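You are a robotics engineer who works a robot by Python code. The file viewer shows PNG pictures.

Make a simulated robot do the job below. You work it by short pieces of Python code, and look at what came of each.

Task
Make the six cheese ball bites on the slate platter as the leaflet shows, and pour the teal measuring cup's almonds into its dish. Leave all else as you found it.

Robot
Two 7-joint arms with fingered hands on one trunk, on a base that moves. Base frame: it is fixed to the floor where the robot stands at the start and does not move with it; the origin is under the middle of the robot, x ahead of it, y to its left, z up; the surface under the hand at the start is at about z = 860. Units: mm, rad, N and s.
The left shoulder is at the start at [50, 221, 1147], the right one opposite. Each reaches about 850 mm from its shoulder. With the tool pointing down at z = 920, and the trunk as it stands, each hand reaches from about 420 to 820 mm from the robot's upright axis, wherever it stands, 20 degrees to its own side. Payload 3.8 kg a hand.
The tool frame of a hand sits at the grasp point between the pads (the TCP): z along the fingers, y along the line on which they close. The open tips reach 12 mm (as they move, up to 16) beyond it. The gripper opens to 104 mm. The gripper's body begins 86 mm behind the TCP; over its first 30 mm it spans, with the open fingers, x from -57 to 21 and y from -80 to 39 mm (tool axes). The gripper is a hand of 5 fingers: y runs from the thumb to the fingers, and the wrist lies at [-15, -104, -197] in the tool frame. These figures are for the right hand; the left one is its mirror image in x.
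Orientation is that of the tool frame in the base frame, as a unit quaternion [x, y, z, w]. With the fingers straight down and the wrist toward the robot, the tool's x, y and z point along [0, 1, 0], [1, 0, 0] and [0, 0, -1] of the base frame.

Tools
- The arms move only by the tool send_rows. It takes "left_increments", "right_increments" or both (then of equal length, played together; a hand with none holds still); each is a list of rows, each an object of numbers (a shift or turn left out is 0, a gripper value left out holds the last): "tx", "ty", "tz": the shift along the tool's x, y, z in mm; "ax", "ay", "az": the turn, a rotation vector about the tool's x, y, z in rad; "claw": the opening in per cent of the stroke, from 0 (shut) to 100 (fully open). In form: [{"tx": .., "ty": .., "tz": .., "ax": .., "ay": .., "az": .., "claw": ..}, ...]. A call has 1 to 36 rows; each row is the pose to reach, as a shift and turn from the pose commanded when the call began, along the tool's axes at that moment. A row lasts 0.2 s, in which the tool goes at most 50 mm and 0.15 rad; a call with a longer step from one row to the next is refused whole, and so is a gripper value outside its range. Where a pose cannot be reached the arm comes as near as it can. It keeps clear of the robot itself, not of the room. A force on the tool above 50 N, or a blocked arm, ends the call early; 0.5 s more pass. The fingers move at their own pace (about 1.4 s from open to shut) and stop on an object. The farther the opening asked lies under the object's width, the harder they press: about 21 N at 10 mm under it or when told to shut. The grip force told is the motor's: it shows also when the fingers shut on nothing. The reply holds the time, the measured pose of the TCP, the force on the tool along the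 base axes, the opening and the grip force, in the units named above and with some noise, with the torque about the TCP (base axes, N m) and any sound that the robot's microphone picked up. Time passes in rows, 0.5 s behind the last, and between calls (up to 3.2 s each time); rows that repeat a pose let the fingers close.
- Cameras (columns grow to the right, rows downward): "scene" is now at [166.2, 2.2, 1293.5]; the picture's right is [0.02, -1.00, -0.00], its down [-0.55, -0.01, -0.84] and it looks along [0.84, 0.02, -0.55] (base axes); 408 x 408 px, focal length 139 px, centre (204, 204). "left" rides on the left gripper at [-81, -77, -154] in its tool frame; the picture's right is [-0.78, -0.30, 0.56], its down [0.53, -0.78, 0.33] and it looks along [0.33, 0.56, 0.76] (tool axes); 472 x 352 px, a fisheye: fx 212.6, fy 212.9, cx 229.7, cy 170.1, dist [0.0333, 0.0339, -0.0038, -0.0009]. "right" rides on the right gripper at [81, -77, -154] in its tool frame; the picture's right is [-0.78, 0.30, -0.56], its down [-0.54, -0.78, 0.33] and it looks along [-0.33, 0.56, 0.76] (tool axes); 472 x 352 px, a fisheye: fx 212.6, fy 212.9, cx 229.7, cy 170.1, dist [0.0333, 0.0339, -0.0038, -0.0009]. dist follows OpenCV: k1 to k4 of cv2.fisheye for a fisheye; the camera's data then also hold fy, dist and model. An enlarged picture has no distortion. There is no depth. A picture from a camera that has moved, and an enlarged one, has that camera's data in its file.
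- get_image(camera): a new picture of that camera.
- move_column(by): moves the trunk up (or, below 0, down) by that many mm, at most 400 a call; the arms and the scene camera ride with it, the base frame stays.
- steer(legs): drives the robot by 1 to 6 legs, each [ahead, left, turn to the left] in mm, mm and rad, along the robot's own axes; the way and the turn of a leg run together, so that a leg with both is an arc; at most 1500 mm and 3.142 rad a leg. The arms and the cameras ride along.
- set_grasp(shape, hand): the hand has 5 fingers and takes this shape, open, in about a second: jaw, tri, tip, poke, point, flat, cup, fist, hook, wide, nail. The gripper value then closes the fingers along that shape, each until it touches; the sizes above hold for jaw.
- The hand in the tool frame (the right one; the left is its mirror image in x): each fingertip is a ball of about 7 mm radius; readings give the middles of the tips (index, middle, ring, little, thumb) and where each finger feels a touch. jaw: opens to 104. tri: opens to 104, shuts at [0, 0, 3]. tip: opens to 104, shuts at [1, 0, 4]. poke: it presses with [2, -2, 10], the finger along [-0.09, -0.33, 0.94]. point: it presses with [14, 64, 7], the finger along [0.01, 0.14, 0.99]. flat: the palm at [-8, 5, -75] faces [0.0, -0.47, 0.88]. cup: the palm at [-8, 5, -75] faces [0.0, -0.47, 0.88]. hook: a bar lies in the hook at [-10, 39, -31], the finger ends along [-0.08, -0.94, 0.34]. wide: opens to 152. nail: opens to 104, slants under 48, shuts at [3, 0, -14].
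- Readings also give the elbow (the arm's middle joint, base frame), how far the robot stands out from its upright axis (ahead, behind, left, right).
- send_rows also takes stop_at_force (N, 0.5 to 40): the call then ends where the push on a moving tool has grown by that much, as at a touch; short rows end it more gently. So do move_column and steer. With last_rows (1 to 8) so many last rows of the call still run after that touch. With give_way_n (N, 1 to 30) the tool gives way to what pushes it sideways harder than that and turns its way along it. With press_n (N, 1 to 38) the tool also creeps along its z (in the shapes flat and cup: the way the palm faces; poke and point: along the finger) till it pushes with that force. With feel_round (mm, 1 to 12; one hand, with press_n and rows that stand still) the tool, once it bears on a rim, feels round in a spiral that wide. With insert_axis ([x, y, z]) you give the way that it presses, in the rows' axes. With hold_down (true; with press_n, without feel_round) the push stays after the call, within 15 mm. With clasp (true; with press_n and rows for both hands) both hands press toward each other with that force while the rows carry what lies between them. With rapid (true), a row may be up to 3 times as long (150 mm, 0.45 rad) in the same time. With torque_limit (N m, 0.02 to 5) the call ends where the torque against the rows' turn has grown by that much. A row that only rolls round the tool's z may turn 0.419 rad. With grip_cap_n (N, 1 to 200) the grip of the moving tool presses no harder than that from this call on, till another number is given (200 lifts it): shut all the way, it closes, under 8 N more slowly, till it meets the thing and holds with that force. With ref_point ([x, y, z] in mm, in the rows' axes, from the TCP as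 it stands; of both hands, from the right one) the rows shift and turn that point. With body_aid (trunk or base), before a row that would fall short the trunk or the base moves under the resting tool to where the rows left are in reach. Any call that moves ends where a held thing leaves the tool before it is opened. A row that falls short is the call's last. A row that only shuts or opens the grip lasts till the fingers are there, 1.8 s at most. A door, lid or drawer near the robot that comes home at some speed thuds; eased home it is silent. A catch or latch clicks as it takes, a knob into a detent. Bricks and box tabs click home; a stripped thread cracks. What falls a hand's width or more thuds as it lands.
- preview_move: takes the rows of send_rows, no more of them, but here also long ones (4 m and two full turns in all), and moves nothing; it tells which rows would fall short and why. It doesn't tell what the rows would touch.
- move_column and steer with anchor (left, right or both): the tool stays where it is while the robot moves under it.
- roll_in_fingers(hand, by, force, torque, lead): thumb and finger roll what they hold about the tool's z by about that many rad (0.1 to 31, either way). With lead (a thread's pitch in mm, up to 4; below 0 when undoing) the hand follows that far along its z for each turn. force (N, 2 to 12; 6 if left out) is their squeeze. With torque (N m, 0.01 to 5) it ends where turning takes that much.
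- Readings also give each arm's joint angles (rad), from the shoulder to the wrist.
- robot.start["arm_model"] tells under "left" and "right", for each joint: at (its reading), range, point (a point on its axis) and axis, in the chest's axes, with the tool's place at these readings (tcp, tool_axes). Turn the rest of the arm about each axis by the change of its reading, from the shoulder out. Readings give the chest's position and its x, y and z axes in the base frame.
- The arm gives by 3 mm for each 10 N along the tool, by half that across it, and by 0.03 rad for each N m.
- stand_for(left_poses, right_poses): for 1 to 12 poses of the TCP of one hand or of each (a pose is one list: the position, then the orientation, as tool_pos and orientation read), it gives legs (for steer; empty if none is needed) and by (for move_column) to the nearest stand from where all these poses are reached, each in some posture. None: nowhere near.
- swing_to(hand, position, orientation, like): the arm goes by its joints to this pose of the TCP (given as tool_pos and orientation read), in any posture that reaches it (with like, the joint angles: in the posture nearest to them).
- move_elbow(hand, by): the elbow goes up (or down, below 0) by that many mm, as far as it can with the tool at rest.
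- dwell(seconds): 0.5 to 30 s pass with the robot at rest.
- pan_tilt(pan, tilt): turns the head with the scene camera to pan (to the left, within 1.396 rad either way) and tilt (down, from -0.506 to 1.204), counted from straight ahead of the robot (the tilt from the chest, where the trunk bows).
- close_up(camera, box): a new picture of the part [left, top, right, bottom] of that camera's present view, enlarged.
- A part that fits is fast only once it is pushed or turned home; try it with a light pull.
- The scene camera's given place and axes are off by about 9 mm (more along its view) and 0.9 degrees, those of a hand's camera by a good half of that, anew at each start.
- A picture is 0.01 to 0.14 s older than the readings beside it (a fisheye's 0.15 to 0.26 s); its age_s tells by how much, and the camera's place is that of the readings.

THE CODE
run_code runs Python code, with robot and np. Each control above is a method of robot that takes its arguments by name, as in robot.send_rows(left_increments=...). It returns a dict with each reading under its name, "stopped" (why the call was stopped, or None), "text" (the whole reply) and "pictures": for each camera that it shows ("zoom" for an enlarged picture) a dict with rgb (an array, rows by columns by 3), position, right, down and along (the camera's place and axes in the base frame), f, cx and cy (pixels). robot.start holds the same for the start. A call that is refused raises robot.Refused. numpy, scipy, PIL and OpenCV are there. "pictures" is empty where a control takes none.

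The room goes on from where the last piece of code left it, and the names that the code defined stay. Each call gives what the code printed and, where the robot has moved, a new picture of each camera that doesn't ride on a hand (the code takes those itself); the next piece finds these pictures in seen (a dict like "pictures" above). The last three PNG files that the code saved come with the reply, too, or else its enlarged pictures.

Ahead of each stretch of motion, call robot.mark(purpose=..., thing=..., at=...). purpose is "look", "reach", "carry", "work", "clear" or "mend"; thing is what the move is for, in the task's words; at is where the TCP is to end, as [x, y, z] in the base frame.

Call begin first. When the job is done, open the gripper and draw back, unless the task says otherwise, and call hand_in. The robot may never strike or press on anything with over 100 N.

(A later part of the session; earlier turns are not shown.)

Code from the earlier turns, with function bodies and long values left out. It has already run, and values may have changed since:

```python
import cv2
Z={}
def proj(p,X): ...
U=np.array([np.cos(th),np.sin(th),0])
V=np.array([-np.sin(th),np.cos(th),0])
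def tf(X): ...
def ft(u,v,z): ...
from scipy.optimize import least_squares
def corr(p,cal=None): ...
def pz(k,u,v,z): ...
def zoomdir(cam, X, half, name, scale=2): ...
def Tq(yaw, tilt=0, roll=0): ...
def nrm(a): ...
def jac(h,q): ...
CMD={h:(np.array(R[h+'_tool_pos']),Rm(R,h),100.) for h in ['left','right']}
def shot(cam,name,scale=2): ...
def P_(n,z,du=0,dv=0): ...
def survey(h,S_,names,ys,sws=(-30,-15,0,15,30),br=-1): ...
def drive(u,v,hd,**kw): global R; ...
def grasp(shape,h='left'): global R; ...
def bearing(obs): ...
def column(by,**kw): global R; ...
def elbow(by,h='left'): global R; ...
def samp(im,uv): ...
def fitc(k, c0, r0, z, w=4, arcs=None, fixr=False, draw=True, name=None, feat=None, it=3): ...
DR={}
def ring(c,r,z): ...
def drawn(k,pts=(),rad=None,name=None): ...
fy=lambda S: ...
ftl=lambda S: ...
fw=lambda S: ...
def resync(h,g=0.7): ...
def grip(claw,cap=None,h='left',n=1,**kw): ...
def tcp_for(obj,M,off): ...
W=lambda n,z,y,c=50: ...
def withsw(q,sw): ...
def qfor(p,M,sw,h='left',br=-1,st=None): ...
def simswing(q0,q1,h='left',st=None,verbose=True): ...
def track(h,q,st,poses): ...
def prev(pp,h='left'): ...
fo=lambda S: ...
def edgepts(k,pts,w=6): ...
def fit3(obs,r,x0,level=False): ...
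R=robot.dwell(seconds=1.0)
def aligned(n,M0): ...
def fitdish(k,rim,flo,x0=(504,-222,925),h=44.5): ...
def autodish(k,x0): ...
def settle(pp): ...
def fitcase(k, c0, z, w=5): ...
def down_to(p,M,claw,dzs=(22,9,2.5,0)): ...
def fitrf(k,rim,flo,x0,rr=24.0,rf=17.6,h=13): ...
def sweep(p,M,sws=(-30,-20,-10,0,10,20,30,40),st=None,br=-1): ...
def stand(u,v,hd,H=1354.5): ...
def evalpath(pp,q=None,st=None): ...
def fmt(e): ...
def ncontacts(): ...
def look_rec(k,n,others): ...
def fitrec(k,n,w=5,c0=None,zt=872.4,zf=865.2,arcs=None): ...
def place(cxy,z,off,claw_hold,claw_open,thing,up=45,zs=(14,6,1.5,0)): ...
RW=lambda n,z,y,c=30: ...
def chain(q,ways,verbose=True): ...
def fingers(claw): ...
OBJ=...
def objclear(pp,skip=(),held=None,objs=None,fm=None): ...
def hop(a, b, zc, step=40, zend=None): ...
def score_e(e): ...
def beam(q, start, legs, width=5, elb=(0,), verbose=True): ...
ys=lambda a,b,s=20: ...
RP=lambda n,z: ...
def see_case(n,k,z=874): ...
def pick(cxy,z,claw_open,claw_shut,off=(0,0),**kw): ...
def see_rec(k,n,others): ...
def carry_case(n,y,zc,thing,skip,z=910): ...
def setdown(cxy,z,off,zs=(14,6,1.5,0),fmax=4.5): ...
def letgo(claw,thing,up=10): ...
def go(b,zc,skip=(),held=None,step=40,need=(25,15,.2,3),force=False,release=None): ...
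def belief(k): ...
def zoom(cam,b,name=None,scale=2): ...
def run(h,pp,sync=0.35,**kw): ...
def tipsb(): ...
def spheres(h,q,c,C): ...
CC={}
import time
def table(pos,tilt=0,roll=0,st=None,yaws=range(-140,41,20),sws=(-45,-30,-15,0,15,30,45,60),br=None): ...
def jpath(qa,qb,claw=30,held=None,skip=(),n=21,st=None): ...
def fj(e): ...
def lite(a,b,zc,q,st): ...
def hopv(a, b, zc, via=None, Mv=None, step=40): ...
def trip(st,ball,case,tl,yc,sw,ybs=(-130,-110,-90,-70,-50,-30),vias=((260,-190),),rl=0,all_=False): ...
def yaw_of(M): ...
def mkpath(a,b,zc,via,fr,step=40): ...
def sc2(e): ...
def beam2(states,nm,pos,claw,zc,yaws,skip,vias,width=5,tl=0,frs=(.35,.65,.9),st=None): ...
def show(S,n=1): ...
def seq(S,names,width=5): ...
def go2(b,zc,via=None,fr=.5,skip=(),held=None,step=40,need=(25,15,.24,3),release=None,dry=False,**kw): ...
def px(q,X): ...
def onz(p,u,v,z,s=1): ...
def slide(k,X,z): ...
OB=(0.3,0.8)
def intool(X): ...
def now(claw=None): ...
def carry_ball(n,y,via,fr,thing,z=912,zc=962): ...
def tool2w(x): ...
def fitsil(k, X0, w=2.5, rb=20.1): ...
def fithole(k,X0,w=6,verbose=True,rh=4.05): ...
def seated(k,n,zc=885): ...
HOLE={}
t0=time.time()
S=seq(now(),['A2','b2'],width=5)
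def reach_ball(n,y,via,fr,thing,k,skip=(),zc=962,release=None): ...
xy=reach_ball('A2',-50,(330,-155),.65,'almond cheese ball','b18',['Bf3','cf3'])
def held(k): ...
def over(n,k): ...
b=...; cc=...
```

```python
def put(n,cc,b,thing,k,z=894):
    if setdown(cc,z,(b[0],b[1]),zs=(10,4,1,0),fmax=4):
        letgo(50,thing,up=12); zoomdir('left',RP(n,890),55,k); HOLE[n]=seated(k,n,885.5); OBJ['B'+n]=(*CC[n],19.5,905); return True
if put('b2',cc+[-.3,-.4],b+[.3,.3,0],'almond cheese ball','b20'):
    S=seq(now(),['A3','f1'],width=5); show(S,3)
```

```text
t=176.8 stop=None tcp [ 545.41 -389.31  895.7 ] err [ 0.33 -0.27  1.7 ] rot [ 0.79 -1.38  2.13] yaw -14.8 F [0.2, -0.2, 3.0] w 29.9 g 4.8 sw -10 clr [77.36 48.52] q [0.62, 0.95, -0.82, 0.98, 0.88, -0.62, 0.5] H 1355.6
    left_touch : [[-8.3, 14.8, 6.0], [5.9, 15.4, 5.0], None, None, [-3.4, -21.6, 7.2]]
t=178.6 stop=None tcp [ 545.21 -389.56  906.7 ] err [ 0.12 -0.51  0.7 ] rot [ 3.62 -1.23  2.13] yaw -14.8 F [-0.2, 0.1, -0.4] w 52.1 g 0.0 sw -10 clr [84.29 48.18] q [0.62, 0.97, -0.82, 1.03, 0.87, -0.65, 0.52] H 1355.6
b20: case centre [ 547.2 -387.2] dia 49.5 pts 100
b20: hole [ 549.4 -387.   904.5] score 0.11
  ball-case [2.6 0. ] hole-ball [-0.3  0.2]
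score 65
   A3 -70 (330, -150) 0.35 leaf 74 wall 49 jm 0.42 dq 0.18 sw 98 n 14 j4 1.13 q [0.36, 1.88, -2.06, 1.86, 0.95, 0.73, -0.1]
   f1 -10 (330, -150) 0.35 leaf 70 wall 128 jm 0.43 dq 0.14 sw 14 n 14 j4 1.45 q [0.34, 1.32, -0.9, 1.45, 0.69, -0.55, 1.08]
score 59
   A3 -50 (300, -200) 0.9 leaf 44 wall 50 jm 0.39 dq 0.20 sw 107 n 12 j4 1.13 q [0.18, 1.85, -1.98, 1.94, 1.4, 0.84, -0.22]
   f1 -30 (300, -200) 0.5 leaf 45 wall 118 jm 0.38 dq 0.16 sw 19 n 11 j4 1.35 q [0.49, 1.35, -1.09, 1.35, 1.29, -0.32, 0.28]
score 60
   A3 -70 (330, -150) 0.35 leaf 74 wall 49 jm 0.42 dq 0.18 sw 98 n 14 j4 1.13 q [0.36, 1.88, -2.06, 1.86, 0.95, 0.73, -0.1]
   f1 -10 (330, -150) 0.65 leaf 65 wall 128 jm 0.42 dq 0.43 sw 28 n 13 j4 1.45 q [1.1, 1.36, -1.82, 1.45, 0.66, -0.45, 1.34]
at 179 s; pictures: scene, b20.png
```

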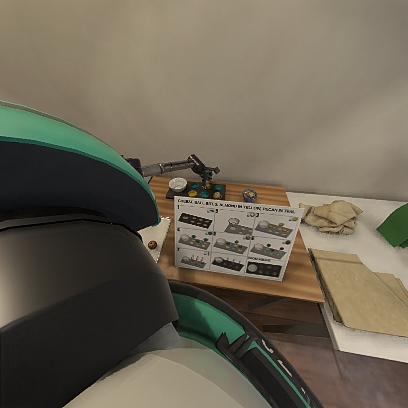

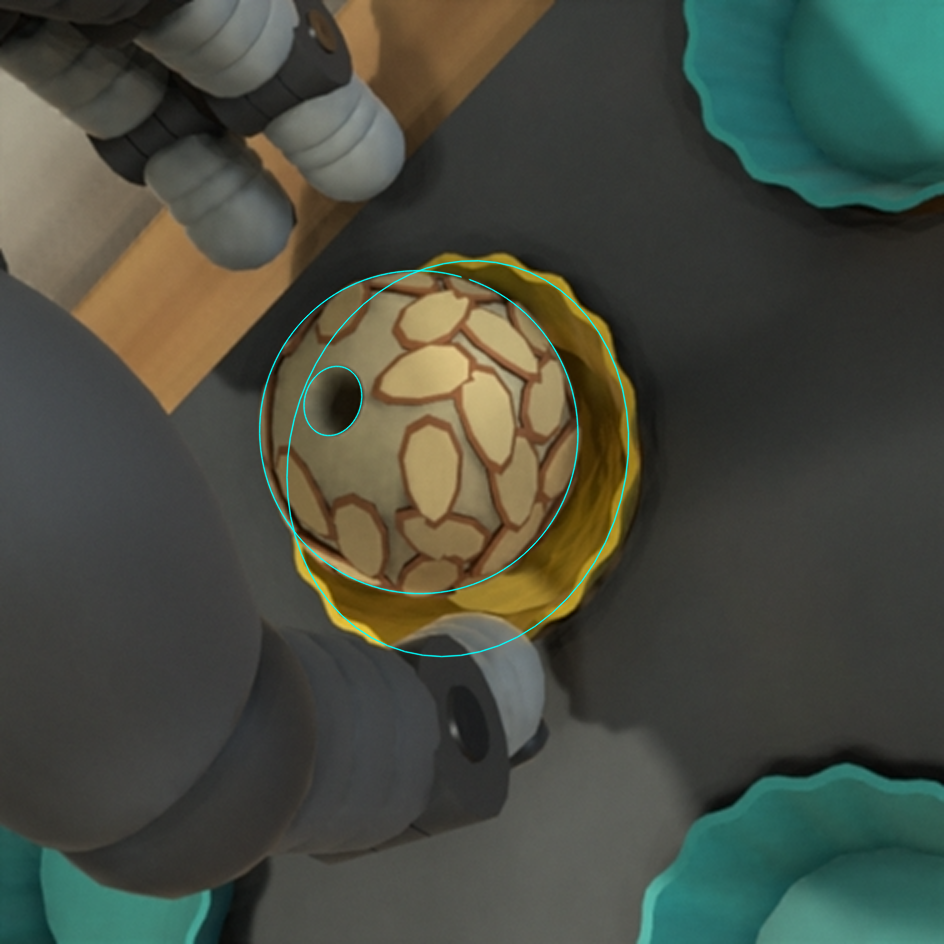

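```python
xy=reach_ball('A3',-68,(330,-155),.35,'almond cheese ball','b21',['Bb2','cb2'])
```

```text
plan leaf 71 wall 48 jm 0.39 dq 0.19 sw 88 n 18 j4 1.09 q [0.57, 2.08, -2.16, 1.97, 0.71, 0.65, 0.07] obj (np.float64(20.0), 'A3', 17, 11)
t=182.5 stop=None tcp [  89.21 -120.04  925.  ] err [-0.43 -0.43  0.  ] rot [-1.86 -0.73 -3.22] yaw -68.2 F [-0.2, 0.5, 0.4] w 56.4 g 0.0 sw 93 clr [148.99 495.65] q [0.4, 2.04, -2.06, 1.97, 0.84, 0.71, -0.02] H 1353.7
b21: hole [  86.1 -119.6  898.8] score 0.14
  centre [  86.9 -119.9  879.4]
at 183 s; pictures: scene, b21.png
```

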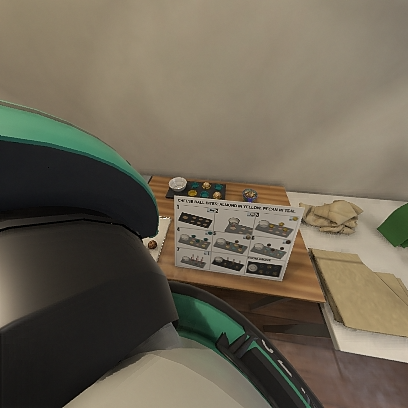

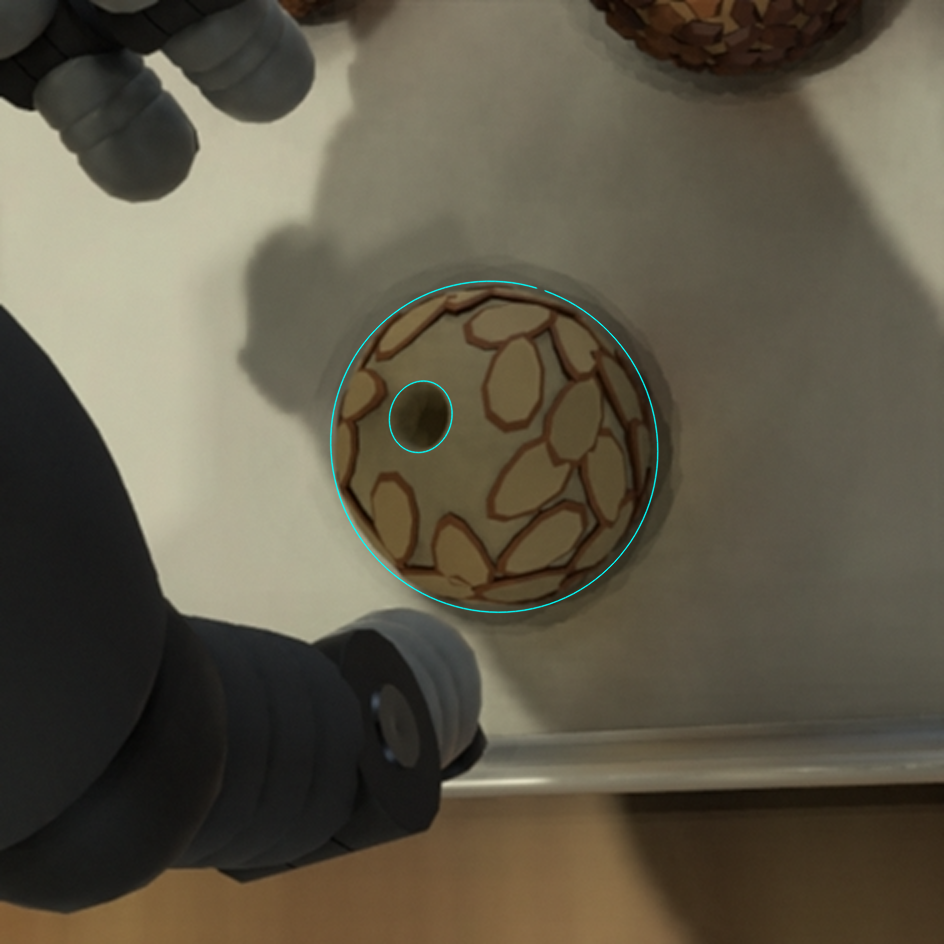

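```python
if pick(xy,888,49,22,off=OB):
    OBJ.pop('A3',None); S=seq(now(),['f1','P1'],width=5); show(S,3)
```

```text
pick leaf 149 wall 500 jm 0.41 dq 0.06 sw 97 n 5 j4 1.88 q [0.47, 1.91, -2.16, 1.88, 0.94, 0.72, -0.1]
t=184.9 stop=None tcp [  84.26 -119.54  889.5 ] err [-1.69 -0.42  1.5 ] rot [-0.67 -2.41 -2.43] yaw -68.2 F [-0.7, 0.4, 2.0] w 28.9 g 3.2 sw 97 clr [149.39 502.38] q [0.47, 1.91, -2.16, 1.88, 0.94, 0.72, -0.11] H 1353.7
    left_touch : [[-4.5, 15.4, 4.9], [8.3, 17.0, 6.3], None, None, [0.0, -18.1, 4.8]]
   tips [-9.3, 19.1, 3.6] [9.6, 21.8, 4.1] [0.6, -23.5, 3.4]
score 65
   f1 -10 (330, -150) 0.35 leaf 71 wall 128 jm 0.40 dq 0.16 sw 13 n 13 j4 1.45 q [0.32, 1.32, -0.87, 1.45, 0.69, -0.56, 1.07]
   P1 -50 (330, -150) 0.9 leaf 70 wall 128 jm 0.52 dq 0.15 sw 76 n 11 j4 1.53 q [0.43, 1.86, -1.82, 1.72, 0.99, 0.52, 0.34]
score 65
   f1 -10 (330, -150) 0.35 leaf 71 wall 128 jm 0.40 dq 0.16 sw 13 n 13 j4 1.45 q [0.32, 1.32, -0.87, 1.45, 0.69, -0.56, 1.07]
   P1 -70 None 0.5 leaf 53 wall 128 jm 0.53 dq 0.17 sw 77 n 12 j4 1.54 q [0.25, 1.81, -1.63, 1.59, 0.59, 0.66, 0.48]
score 65
   f1 -10 (330, -150) 0.35 leaf 71 wall 128 jm 0.40 dq 0.16 sw 13 n 13 j4 1.45 q [0.32, 1.32, -0.87, 1.45, 0.69, -0.56, 1.07]
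   P1 -70 (330, -150) 0.35 leaf 70 wall 128 jm 0.46 dq 0.25 sw 63 n 13 j4 1.54 q [0.9, 1.87, -2.1, 1.59, 0.22, 0.6, 0.72]
at 185 s; pictures: scene
```

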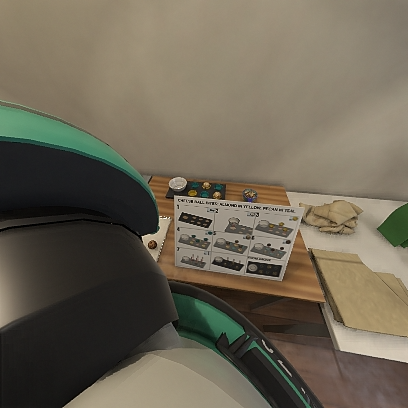

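```python
if carry_ball('f1',-12,(330,-160),.35,'almond cheese ball',z=914): b,cc=over('f1','b22')
```

```text
plan leaf 69 wall 127 jm 0.41 dq 0.20 sw 13 n 17 j4 1.50 q [0.23, 1.36, -0.75, 1.5, 0.76, -0.56, 0.98] obj (np.float64(26.1), 'dish', 13, 14)
t=185.9 stop=stopped in row 3 (left hand): the held thing left the tool; the commanded pose is now the measured one tcp [  87.98 -117.64  919.7 ] err [0. 0. 0.] rot [0. 0. 0.] yaw -67.8 F [0.0, 0.6, 0.4] w 24.5 g 4.8 sw 93 clr [149.83 497.43] q [0.44, 2.02, -2.11, 1.96, 0.85, 0.7, -0.03] H 1355.4
   > stopped in row 3 (left hand): the held thing left the tool; the commanded pose is now the measured one
at 186 s; pictures: scene
```

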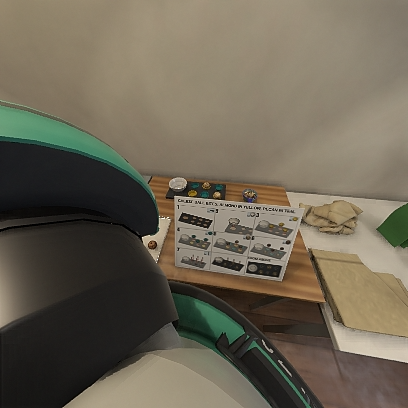

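```python
print(R['text'][:700])
zoomdir('left',ft(86.5,-120,885),60,'b23'); shot('left','b24')
```

```text
time_s: 185.9
left_tool_pos: [485.3, 53.7, 919.7]
left_orientation: [0.93, 0.368, 0.003, 0.0]
left_wrist_force: [0.0, 0.6, 0.4]
left_torque: [-0.02, 0.0, -0.02]
left_width: 24.5
left_grip_force: 4.8
left_shape: tri
left_fingertips: [[-8.4, 16.2, 3.9], [9.2, 17.5, 3.1], [24.3, -6.2, -58.8], [36.6, -8.1, -64.0], [0.3, -17.6, 2.3]]
left_joint angles: [0.443, 2.025, -2.107, 1.955, 0.846, 0.7, -0.03]
left_elbow: [438.2, 98.6, 1446.0]
right_tool_pos: [770.6, -795.6, 1246.3]
right_orientation: [0.803, 0.595, -0.002, -0.001]
right_wrist_force: [0.6, -0.1, 0.5]
right_torque: [0.04, 0.01, -0.02]
right_width: 103.9
right_grip_force: 0.1
right_shape: jaw
right_fingertips: [[5.7, 57.7, 2.7], [-10.1, 59.9
at 186 s; pictures: b23.png, b24.png
```

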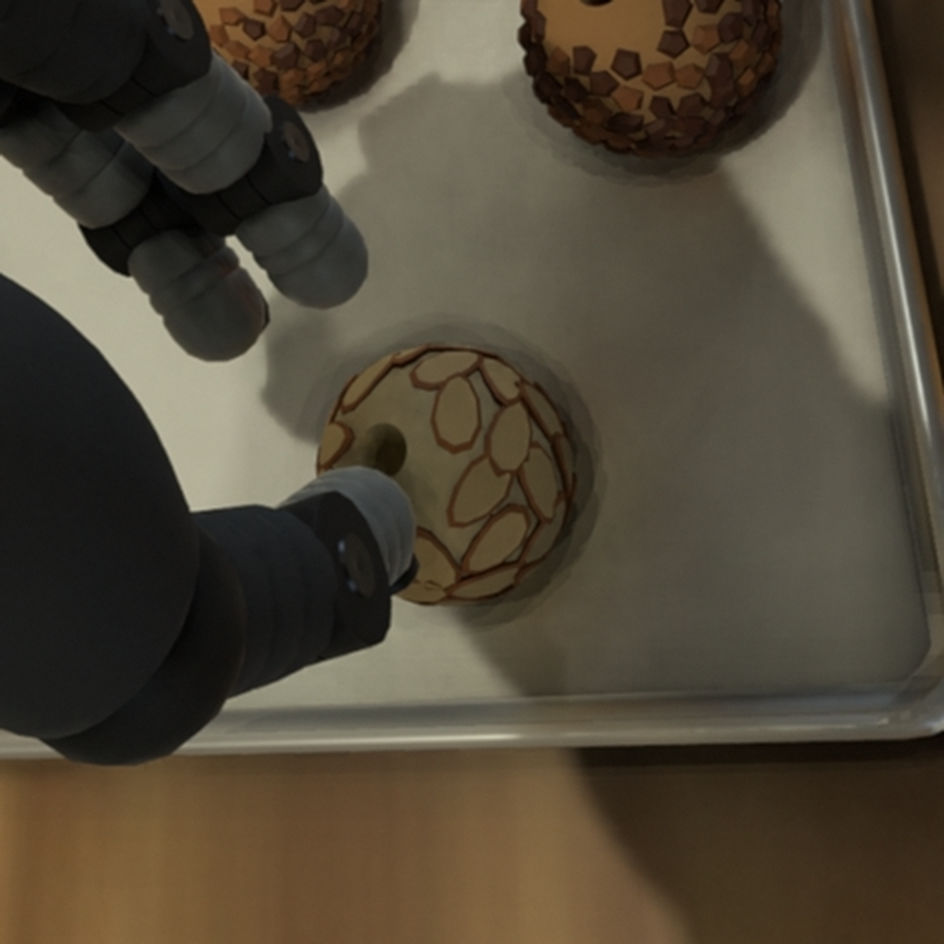

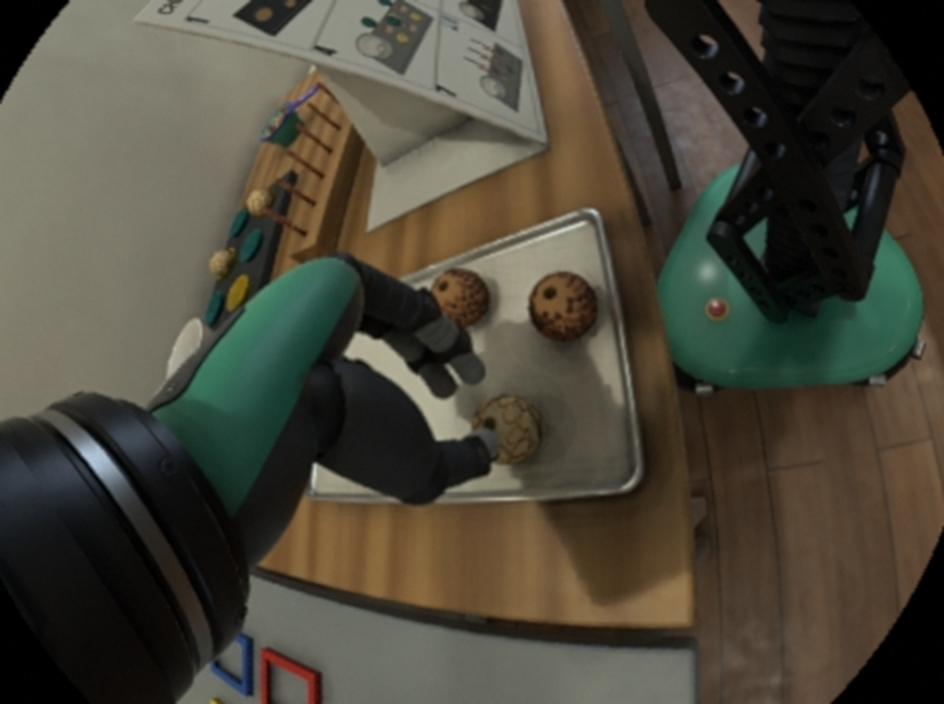

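```python
k='b23'; DR[k]=[]; c=slide(k,fitsil(k,ft(*pz(k,446,474,879.4)),rb=19.4,w=1.5),879.4); print(tf(c), pz(k,381,450,898.2), xy)
xy=tf(c)[:2]*.5+pz(k,381,450,898.2)[:2]*.5
robot.mark(purpose='mend',thing='almond cheese ball',at=ft(*xy,885).tolist())
M=Tq(-68); pg=tcp_for(ft(*xy,885),M,[.3,.8,0])
run('left',[(pg+[0,0,31],M,50),(pg+[0,0,25],M,50),(pg+[0,0,11],M,50),(pg+[0,0,3],M,50),(pg,M,50),(pg,M,22)])
print(R['left_fingertips'])
zoomdir('left',ft(*xy,885),50,'b25')
```

```text
[  87.97 -115.32  879.4 ] [  87.63 -115.4   898.2 ] [  86.52 -119.75]
t=188.4 stop=None tcp [  87.11 -117.42  885.5 ] err [-0.11 -2.69  0.5 ] rot [-2.2   5.58 -7.67] yaw -68.4 F [-0.3, -0.6, -0.2] w 32.7 g 4.9 sw 97 clr [151.44 498.96] q [0.49, 1.89, -2.18, 1.85, 0.92, 0.72, -0.08] H 1356.0
    left_touch : [[-5.7, 16.5, 3.7], [8.2, 18.0, 4.3], None, None, [-0.2, -18.0, 3.3]]
[[-9.3, 22.2, 3.3], [9.8, 23.4, 4.4], [24.3, -6.9, -59.6], [36.5, -8.7, -65.6], [-0.1, -23.7, 3.2]]
at 188 s; pictures: scene, b25.png
```

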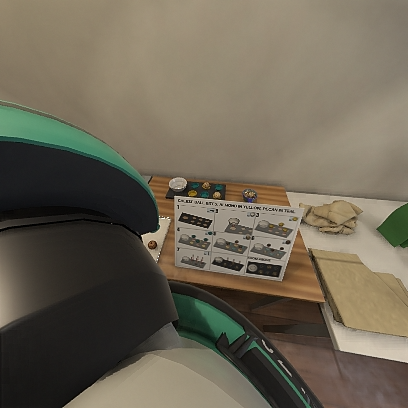

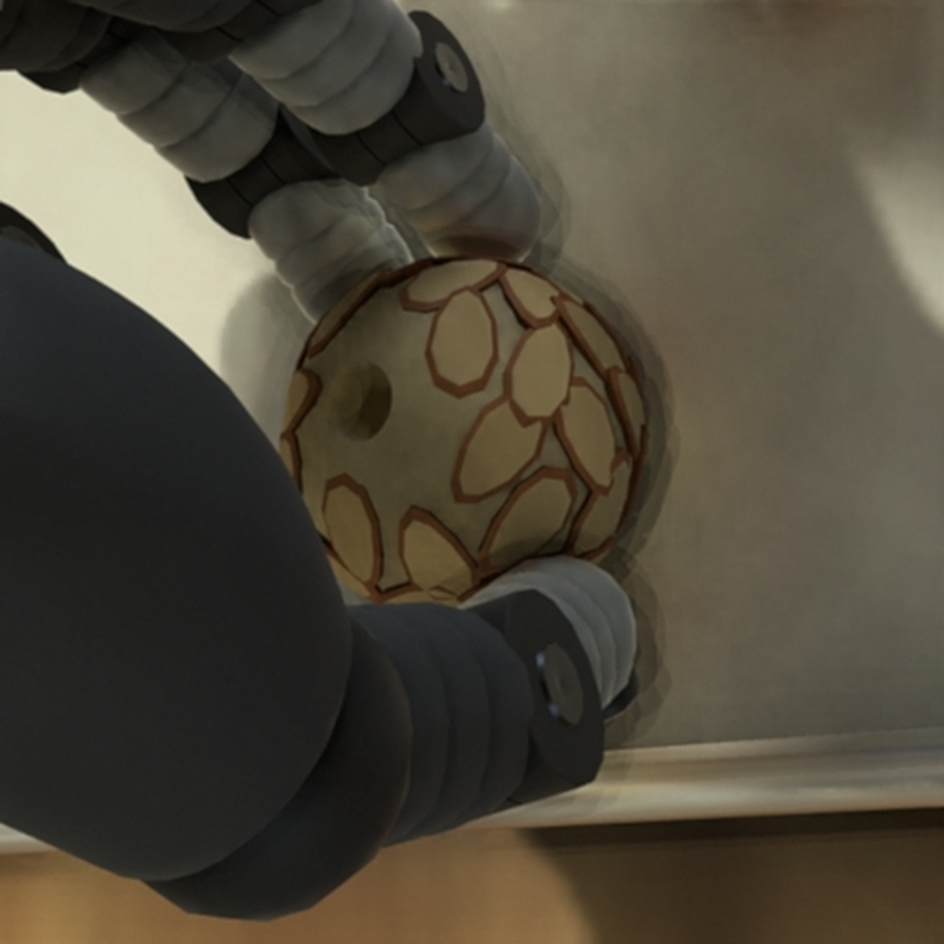

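```python
def held(k,zb=5):
    p,M,_=CMD['left']; h=fithole(k,tool2w([0,.5,zb-18.5]),w=6,verbose=False); c=slide(k,fitsil(k,tool2w([0,.5,zb]),rb=19.4),p[2]-zb); a,b=intool(h),intool(c)
    print(f'  ball in tool {b[:2].round(1)}, hole {a[:2].round(1)}, lean {np.degrees((a-b)[:2]/18.5).round(0)}'); return b,a
OB3=np.array([0,.3,0])
if carry_ball('f1',-12,(330,-160),.35,'almond cheese ball',z=912): b,cc=over('f1','b26')
```

```text
plan leaf 70 wall 126 jm 0.42 dq 0.20 sw 12 n 17 j4 1.48 q [0.2, 1.34, -0.72, 1.48, 0.76, -0.56, 0.97] obj (np.float64(25.5), 'dish', 13, 14)
t=192.3 stop=None tcp [ 467.08 -318.22  910.6 ] err [-1.36 -3.27 -1.4 ] rot [-4.12 -1.74 -1.37] yaw -12.1 F [0.2, -0.5, 0.2] w 31.6 g 4.8 sw 13 clr [ 99.02 127.41] q [0.22, 1.35, -0.75, 1.49, 0.75, -0.55, 0.98] H 1356.1
    left_touch : [[-6.1, 15.7, 3.2], [8.4, 17.8, 4.0], None, None, [0.5, -17.8, 4.5]]
  ball in tool [2.  1.1], hole [ 2.2 -0.1], lean [ 1. -3.]
b26: case centre [ 469.6 -313.4] dia 49.8 pts 70
  case off [0.87 1.63]
at 192 s; pictures: scene, b26.png
```

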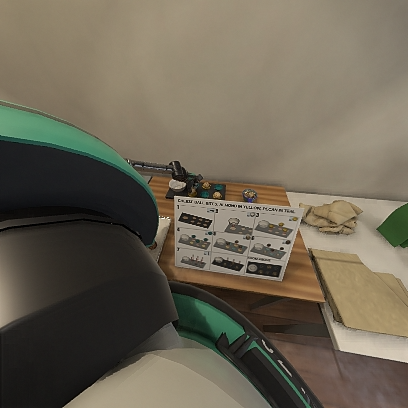

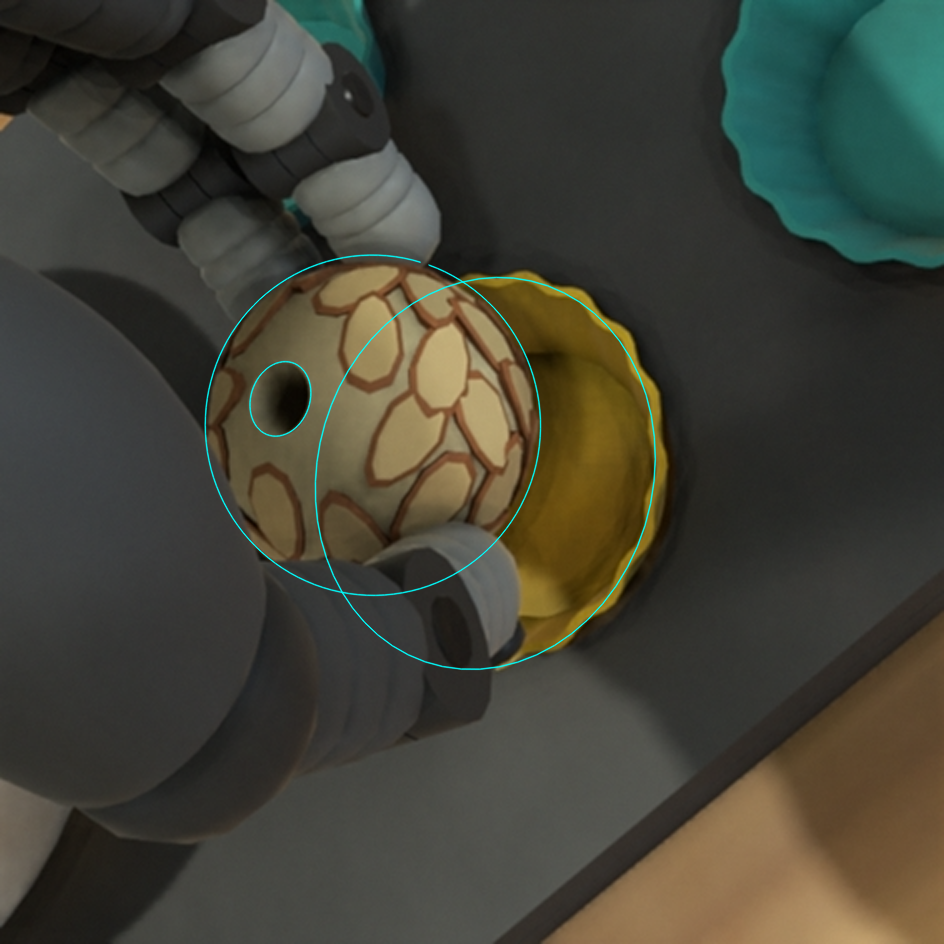

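```python
if put('f1',cc+[-.7,-1.0],np.array([1.5,.6,0]),'almond cheese ball','b27',z=894):
    S=seq(now(),['P1','b3'],width=5); show(S,3)
```

```text
t=193.3 stop=None tcp [ 468.32 -316.13  895.3 ] err [ 0.31 -0.4   1.3 ] rot [-2.89 -4.14 -3.85] yaw -12.2 F [-0.3, -0.9, 3.6] w 31.6 g 5.1 sw 11 clr [ 98.05 126.73] q [0.23, 1.31, -0.76, 1.44, 0.74, -0.53, 0.97] H 1355.6
    left_touch : [[-7.3, 17.2, 6.3], [7.7, 18.4, 4.3], None, None, [-2.1, -22.9, 9.1]]
t=196.2 stop=None tcp [ 468.83 -317.29  905.5 ] err [ 0.83 -1.56 -0.5 ] rot [-3.11 -1.32 -1.03] yaw -12.1 F [0.0, -0.1, -0.8] w 52.2 g 0.1 sw 12 clr [ 99.56 126.35] q [0.22, 1.33, -0.75, 1.47, 0.75, -0.54, 0.97] H 1354.9
b27: case centre [ 469.3 -314.6] dia 49.0 pts 91
b27: hole [ 468.9 -313.7  904.5] score 0.09
  ball-case [2.  2.1] hole-ball [-2.4 -1.2]
score 65
   P1 -50 (330, -150) 0.9 leaf 73 wall 128 jm 0.52 dq 0.18 sw 75 n 10 j4 1.56 q [0.5, 1.86, -1.87, 1.72, 0.96, 0.51, 0.36]
   b3 -25 (330, -150) 0.9 leaf 59 wall 44 jm 0.49 dq 0.18 sw 2 n 13 j4 0.86 q [0.94, 0.86, -1.31, 0.86, 1.16, -0.51, 0.38]
score 65
   P1 -50 (330, -150) 0.9 leaf 73 wall 128 jm 0.52 dq 0.18 sw 75 n 10 j4 1.56 q [0.5, 1.86, -1.87, 1.72, 0.96, 0.51, 0.36]
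   b3 -10 (330, -150) 0.65 leaf 57 wall 52 jm 0.49 dq 0.28 sw 23 n 14 j4 0.91 q [1.21, 0.84, -1.86, 0.91, 1.04, -0.51, 1.07]
score 65
   P1 -70 None 0.5 leaf 54 wall 128 jm 0.54 dq 0.18 sw 76 n 12 j4 1.56 q [0.29, 1.81, -1.66, 1.59, 0.58, 0.66, 0.48]
   b3 -10 (330, -150) 0.65 leaf 56 wall 52 jm 0.53 dq 0.18 sw 1 n 16 j4 0.91 q [0.95, 0.85, -1.32, 0.91, 0.84, -0.64, 0.9]
at 196 s; pictures: scene, b27.png
```

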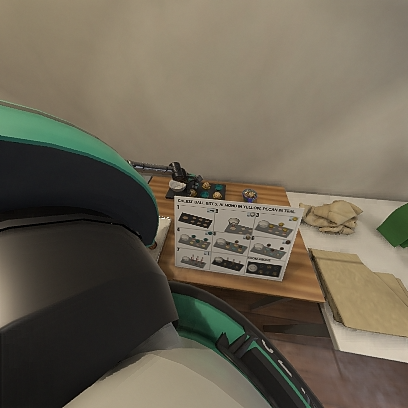

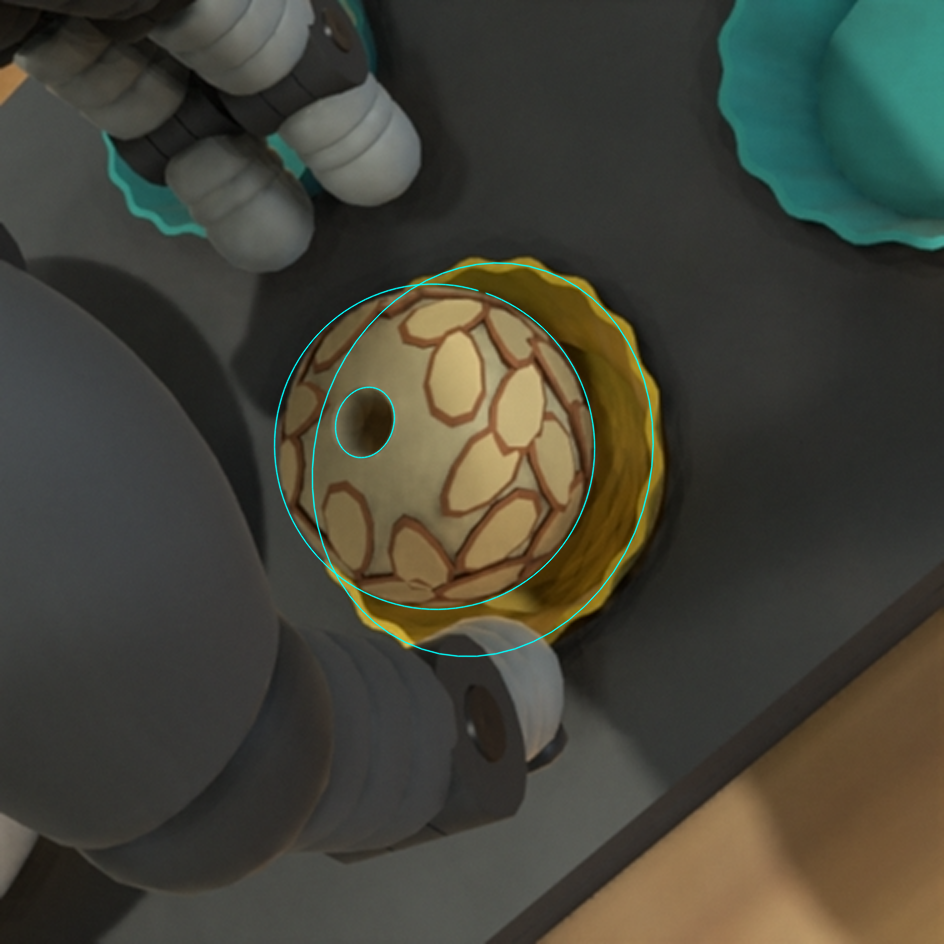

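```python
zoomdir('left',RP('f1',890),55,'b28'); HOLE['f1']=seated('b28','f1',885.5)
zoomdir('left',RP('f1',890),36,'b29'); zoomdir('left',RP('b2',890),36,'b30')
```

```text
b28: case centre [ 469.3 -314.6] dia 49.0 pts 89
b28: hole [ 468.8 -313.8  904.5] score 0.09
  ball-case [2.1 2.1] hole-ball [-2.6 -1.3]
at 196 s; pictures: b28.png, b29.png, b30.png
```

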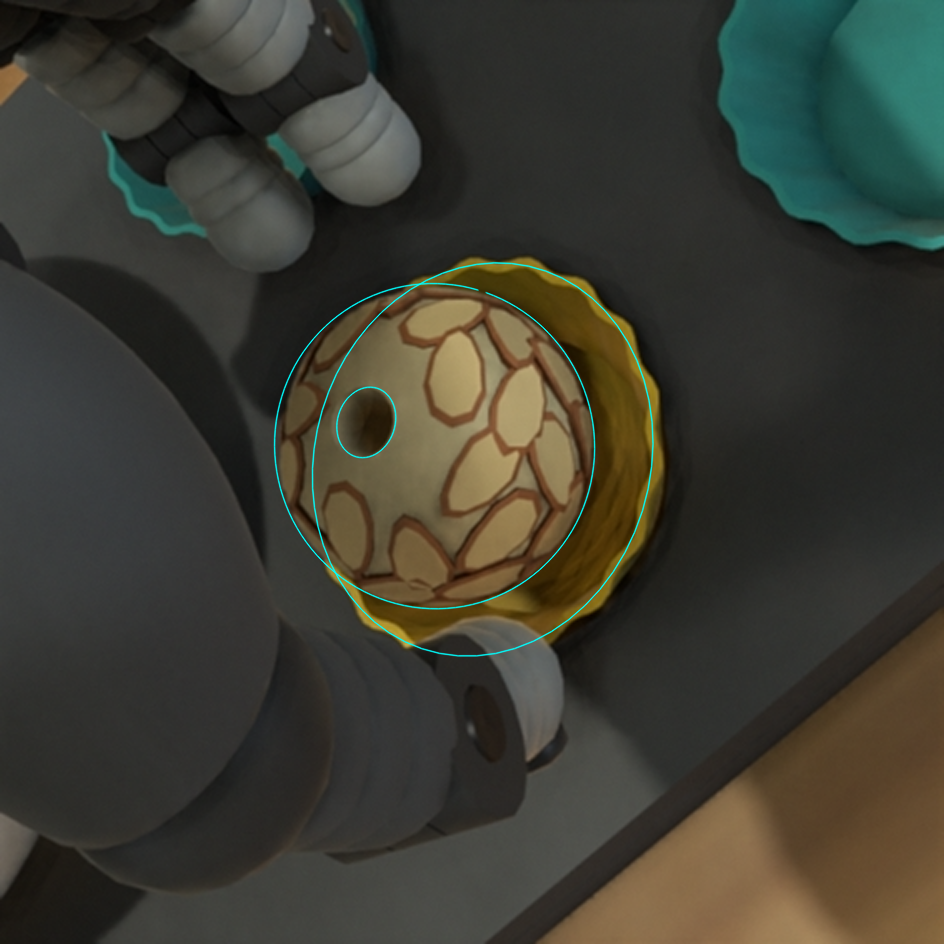

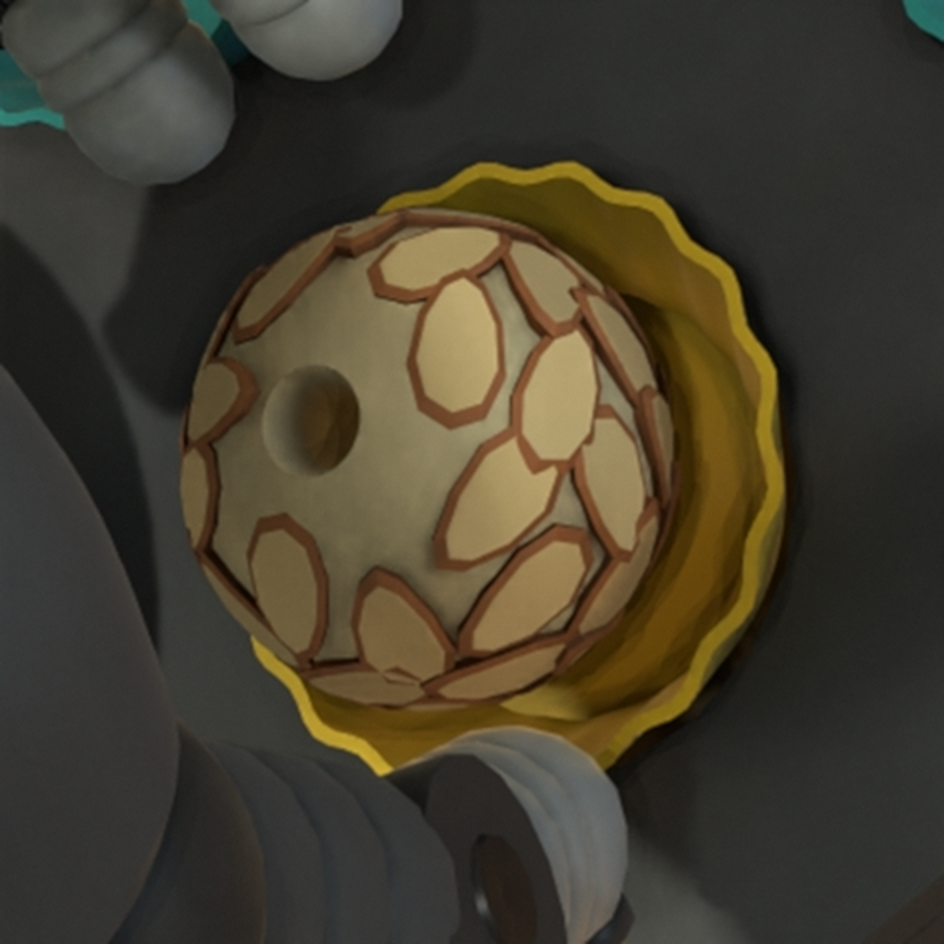

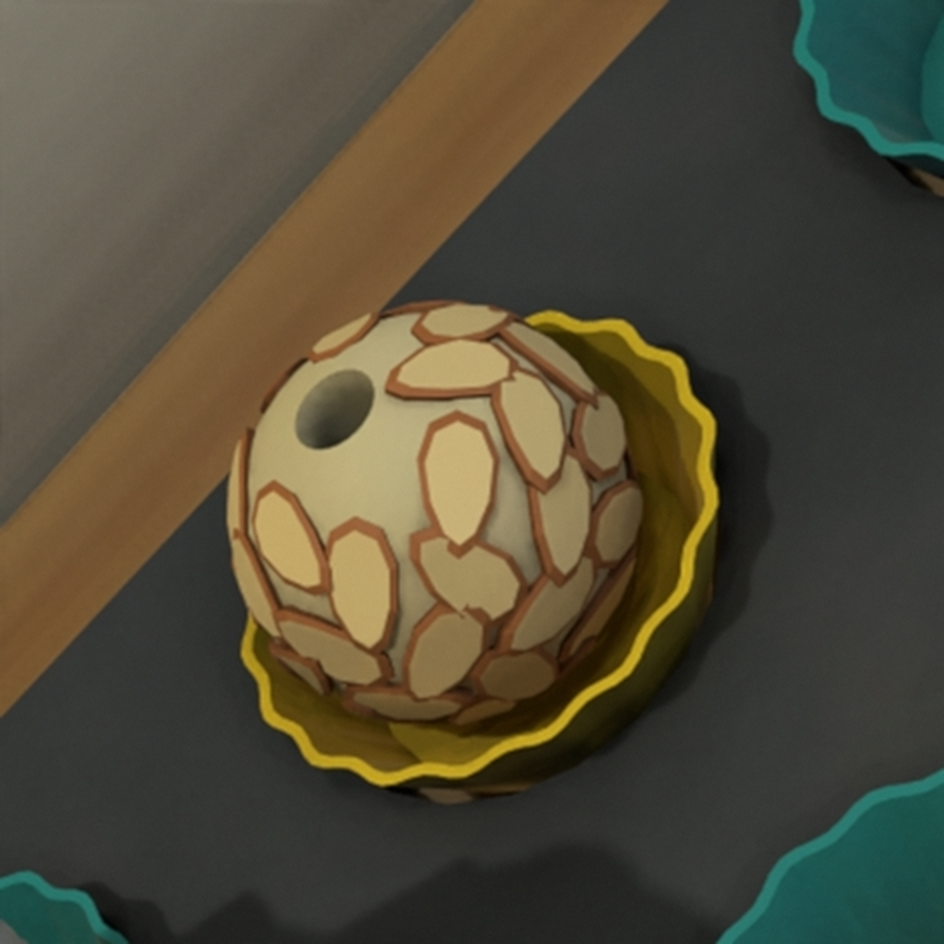

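```python
def tri2(pairs):
    A_=np.zeros((3,3)); b_=np.zeros(3); L_=[]
    for k,X in pairs:
        o=np.array(corr(Z[k])['position']); d=nrm(np.array(X)-o); P=np.eye(3)-np.outer(d,d); A_+=P; b_+=P@o; L_.append((P,o))
    X=np.linalg.solve(A_,b_); return tf(X),[round(float(np.linalg.norm(P@(X-o))),2) for P,o in L_]
def rimfit(k,pts,z=881,r=25):
    E=np.array([pz(k,u,v,z)[:2] for u,v in pts]); s=least_squares(lambda x:np.linalg.norm(E-x[:2],axis=1)-x[2],[*E.mean(0),r]); return s.x
r30=rimfit('b30',[(543,316),(622,323),(678,362),(708,422),(711,500),(686,585),(632,668),(552,735),(460,772),(382,779),(312,760),(268,715),(247,652)])
r29=rimfit('b29',[(485,169),(570,169),(658,203),(728,275),(770,377),(775,497),(750,610),(690,700),(310,725),(258,650),(392,207)])
r20=rimfit('b20',[(448,258),(505,259),(560,280),(605,326),(630,392),(634,472),(616,550),(577,610),(330,610),(299,565)])
print('rim b2',r20,r30,'f1',r29)
o={}
for k,rr in (('b20',r20),('b30',r30)):
    DR[k]=[]; h=fithole(k,ft(*rr[:2],904.5)); c=fitsil(k,ft(rr[0]+1,rr[1],885.5),rb=19.4,w=3); o[k]=(h,c,ft(*rr[:2],881)); print(tf(slide(k,c,885.5))[:2]-rr[:2])
for i,n in enumerate(['hole','ball','rim']): print(n,tri2([(k,o[k][i]) for k in o]))
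drawn('b30')
k='b29'; DR[k]=[]; h=fithole(k,ft(*r29[:2],904.5)); c=fitsil(k,ft(r29[0]+2,r29[1]+2,885.5),rb=19.4,w=3); print(tf(slide(k,c,885.5))[:2]-r29[:2],tf(h)[:2]-r29[:2]); drawn(k)
```

```text
rim b2 [ 546.7  -387.29   25.69] [ 546.25 -389.66   25.11] f1 [ 468.86 -314.76   25.12]
b20: hole [ 549.4 -387.   904.5] score 0.11
[3.45 0.73]
b30: hole [ 547.  -388.7  904.5] score 0.15
[1.41 0.69]
hole (array([ 548.21, -388.03,  904.69]), [1.16, 1.16])
ball (array([ 548.13, -388.07,  886.68]), [1.46, 1.46])
rim (array([ 544.25, -388.94,  884.08]), [0.86, 0.86])
b29: hole [ 469.1 -313.4  904.5] score 0.10
[2.42 2.2 ] [0.27 1.35]
at 196 s; pictures: b30.png, b29.png
```

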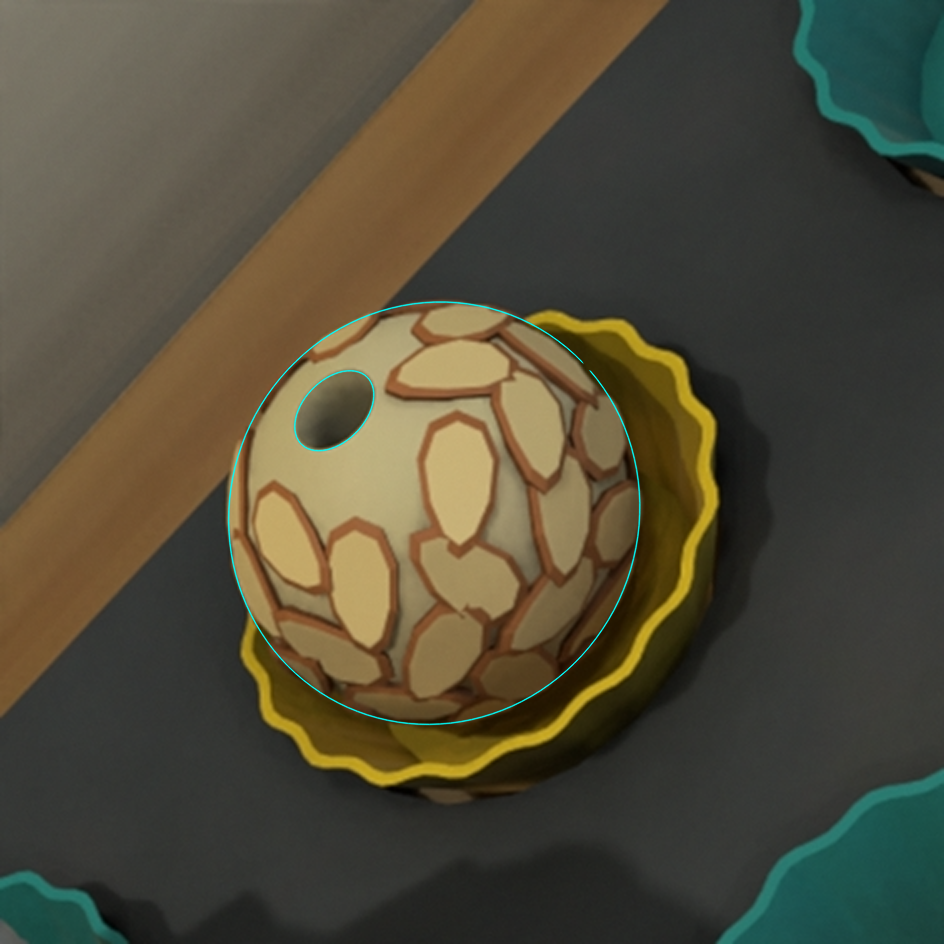

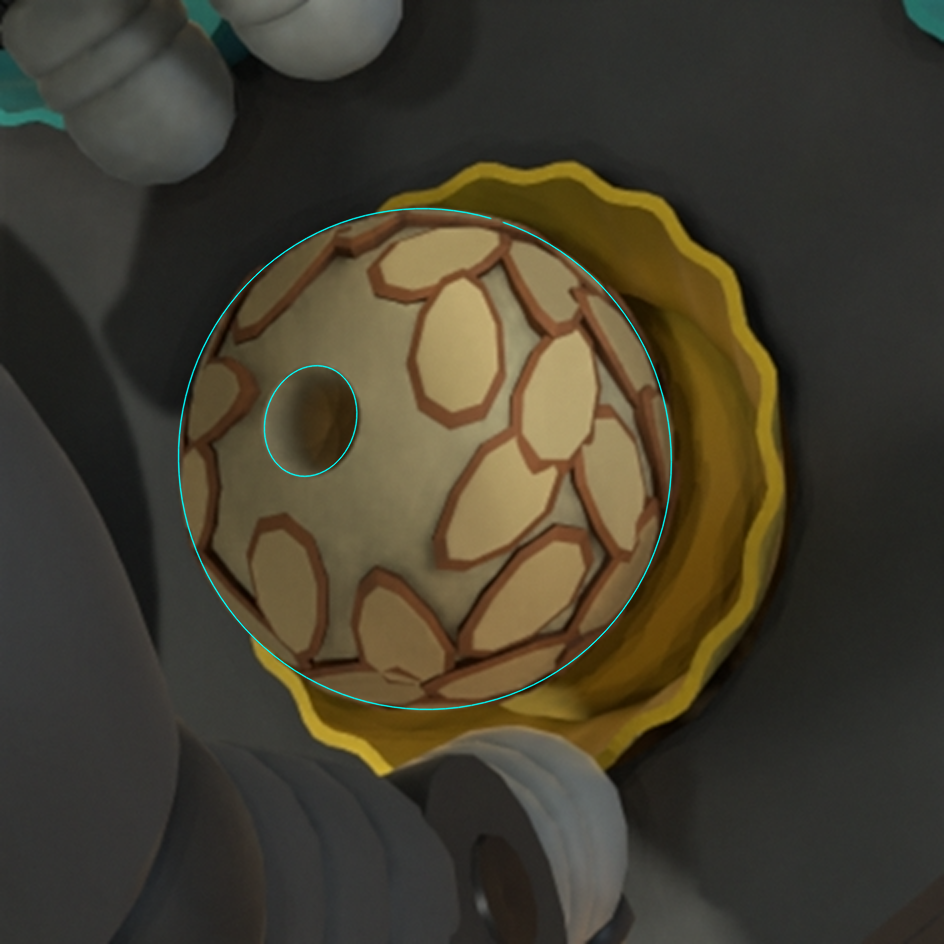

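```python
def reach_ball(n,y,via,fr,thing,k,skip=(),zc=962,release=None,d=(-2.5,.8)):
    robot.mark(purpose='reach',thing=thing,at=P_(n,886).tolist()); M=Tq(y)
    if not go2((tcp_for(P_(n,925,*d),M,[0.3,.8,0]),M,54),zc,via,fr,skip,release=release): return None
    zoomdir('left',P_(n,885),50,k); DR[k]=[]; h=fithole(k,P_(n,898.8,*d)); c=slide(k,fitsil(k,h-[0,0,18.2],rb=19.7),880.6); print('  centre',tf(c).round(1)); drawn(k); return (tf(h)[:2]+tf(c)[:2])/2
xy=reach_ball('P1',-50,(330,-160),.8,'pecan cheese ball','b31',['Bf1','cf1'])
```

```text
plan leaf 68 wall 127 jm 0.49 dq 0.22 sw 66 n 12 j4 1.53 q [0.7, 2.02, -1.95, 1.82, 0.66, 0.43, 0.59] obj (np.float64(19.7), 'P1', 11, 11)
t=199.1 stop=None tcp [ 233.97 -129.12  927.  ] err [ 0.45 -0.04  2.  ] rot [ 1.02 -1.72 -1.3 ] yaw -50.1 F [0.0, 0.4, -0.8] w 55.0 g 0.0 sw 69 clr [146.88 348.2 ] q [0.61, 2.0, -1.9, 1.81, 0.75, 0.46, 0.52] H 1354.9
b31: hole [ 233.4 -129.8  898.8] score 0.14
  centre [ 233.5 -130.1  880.6]
at 199 s; pictures: scene, b31.png
```

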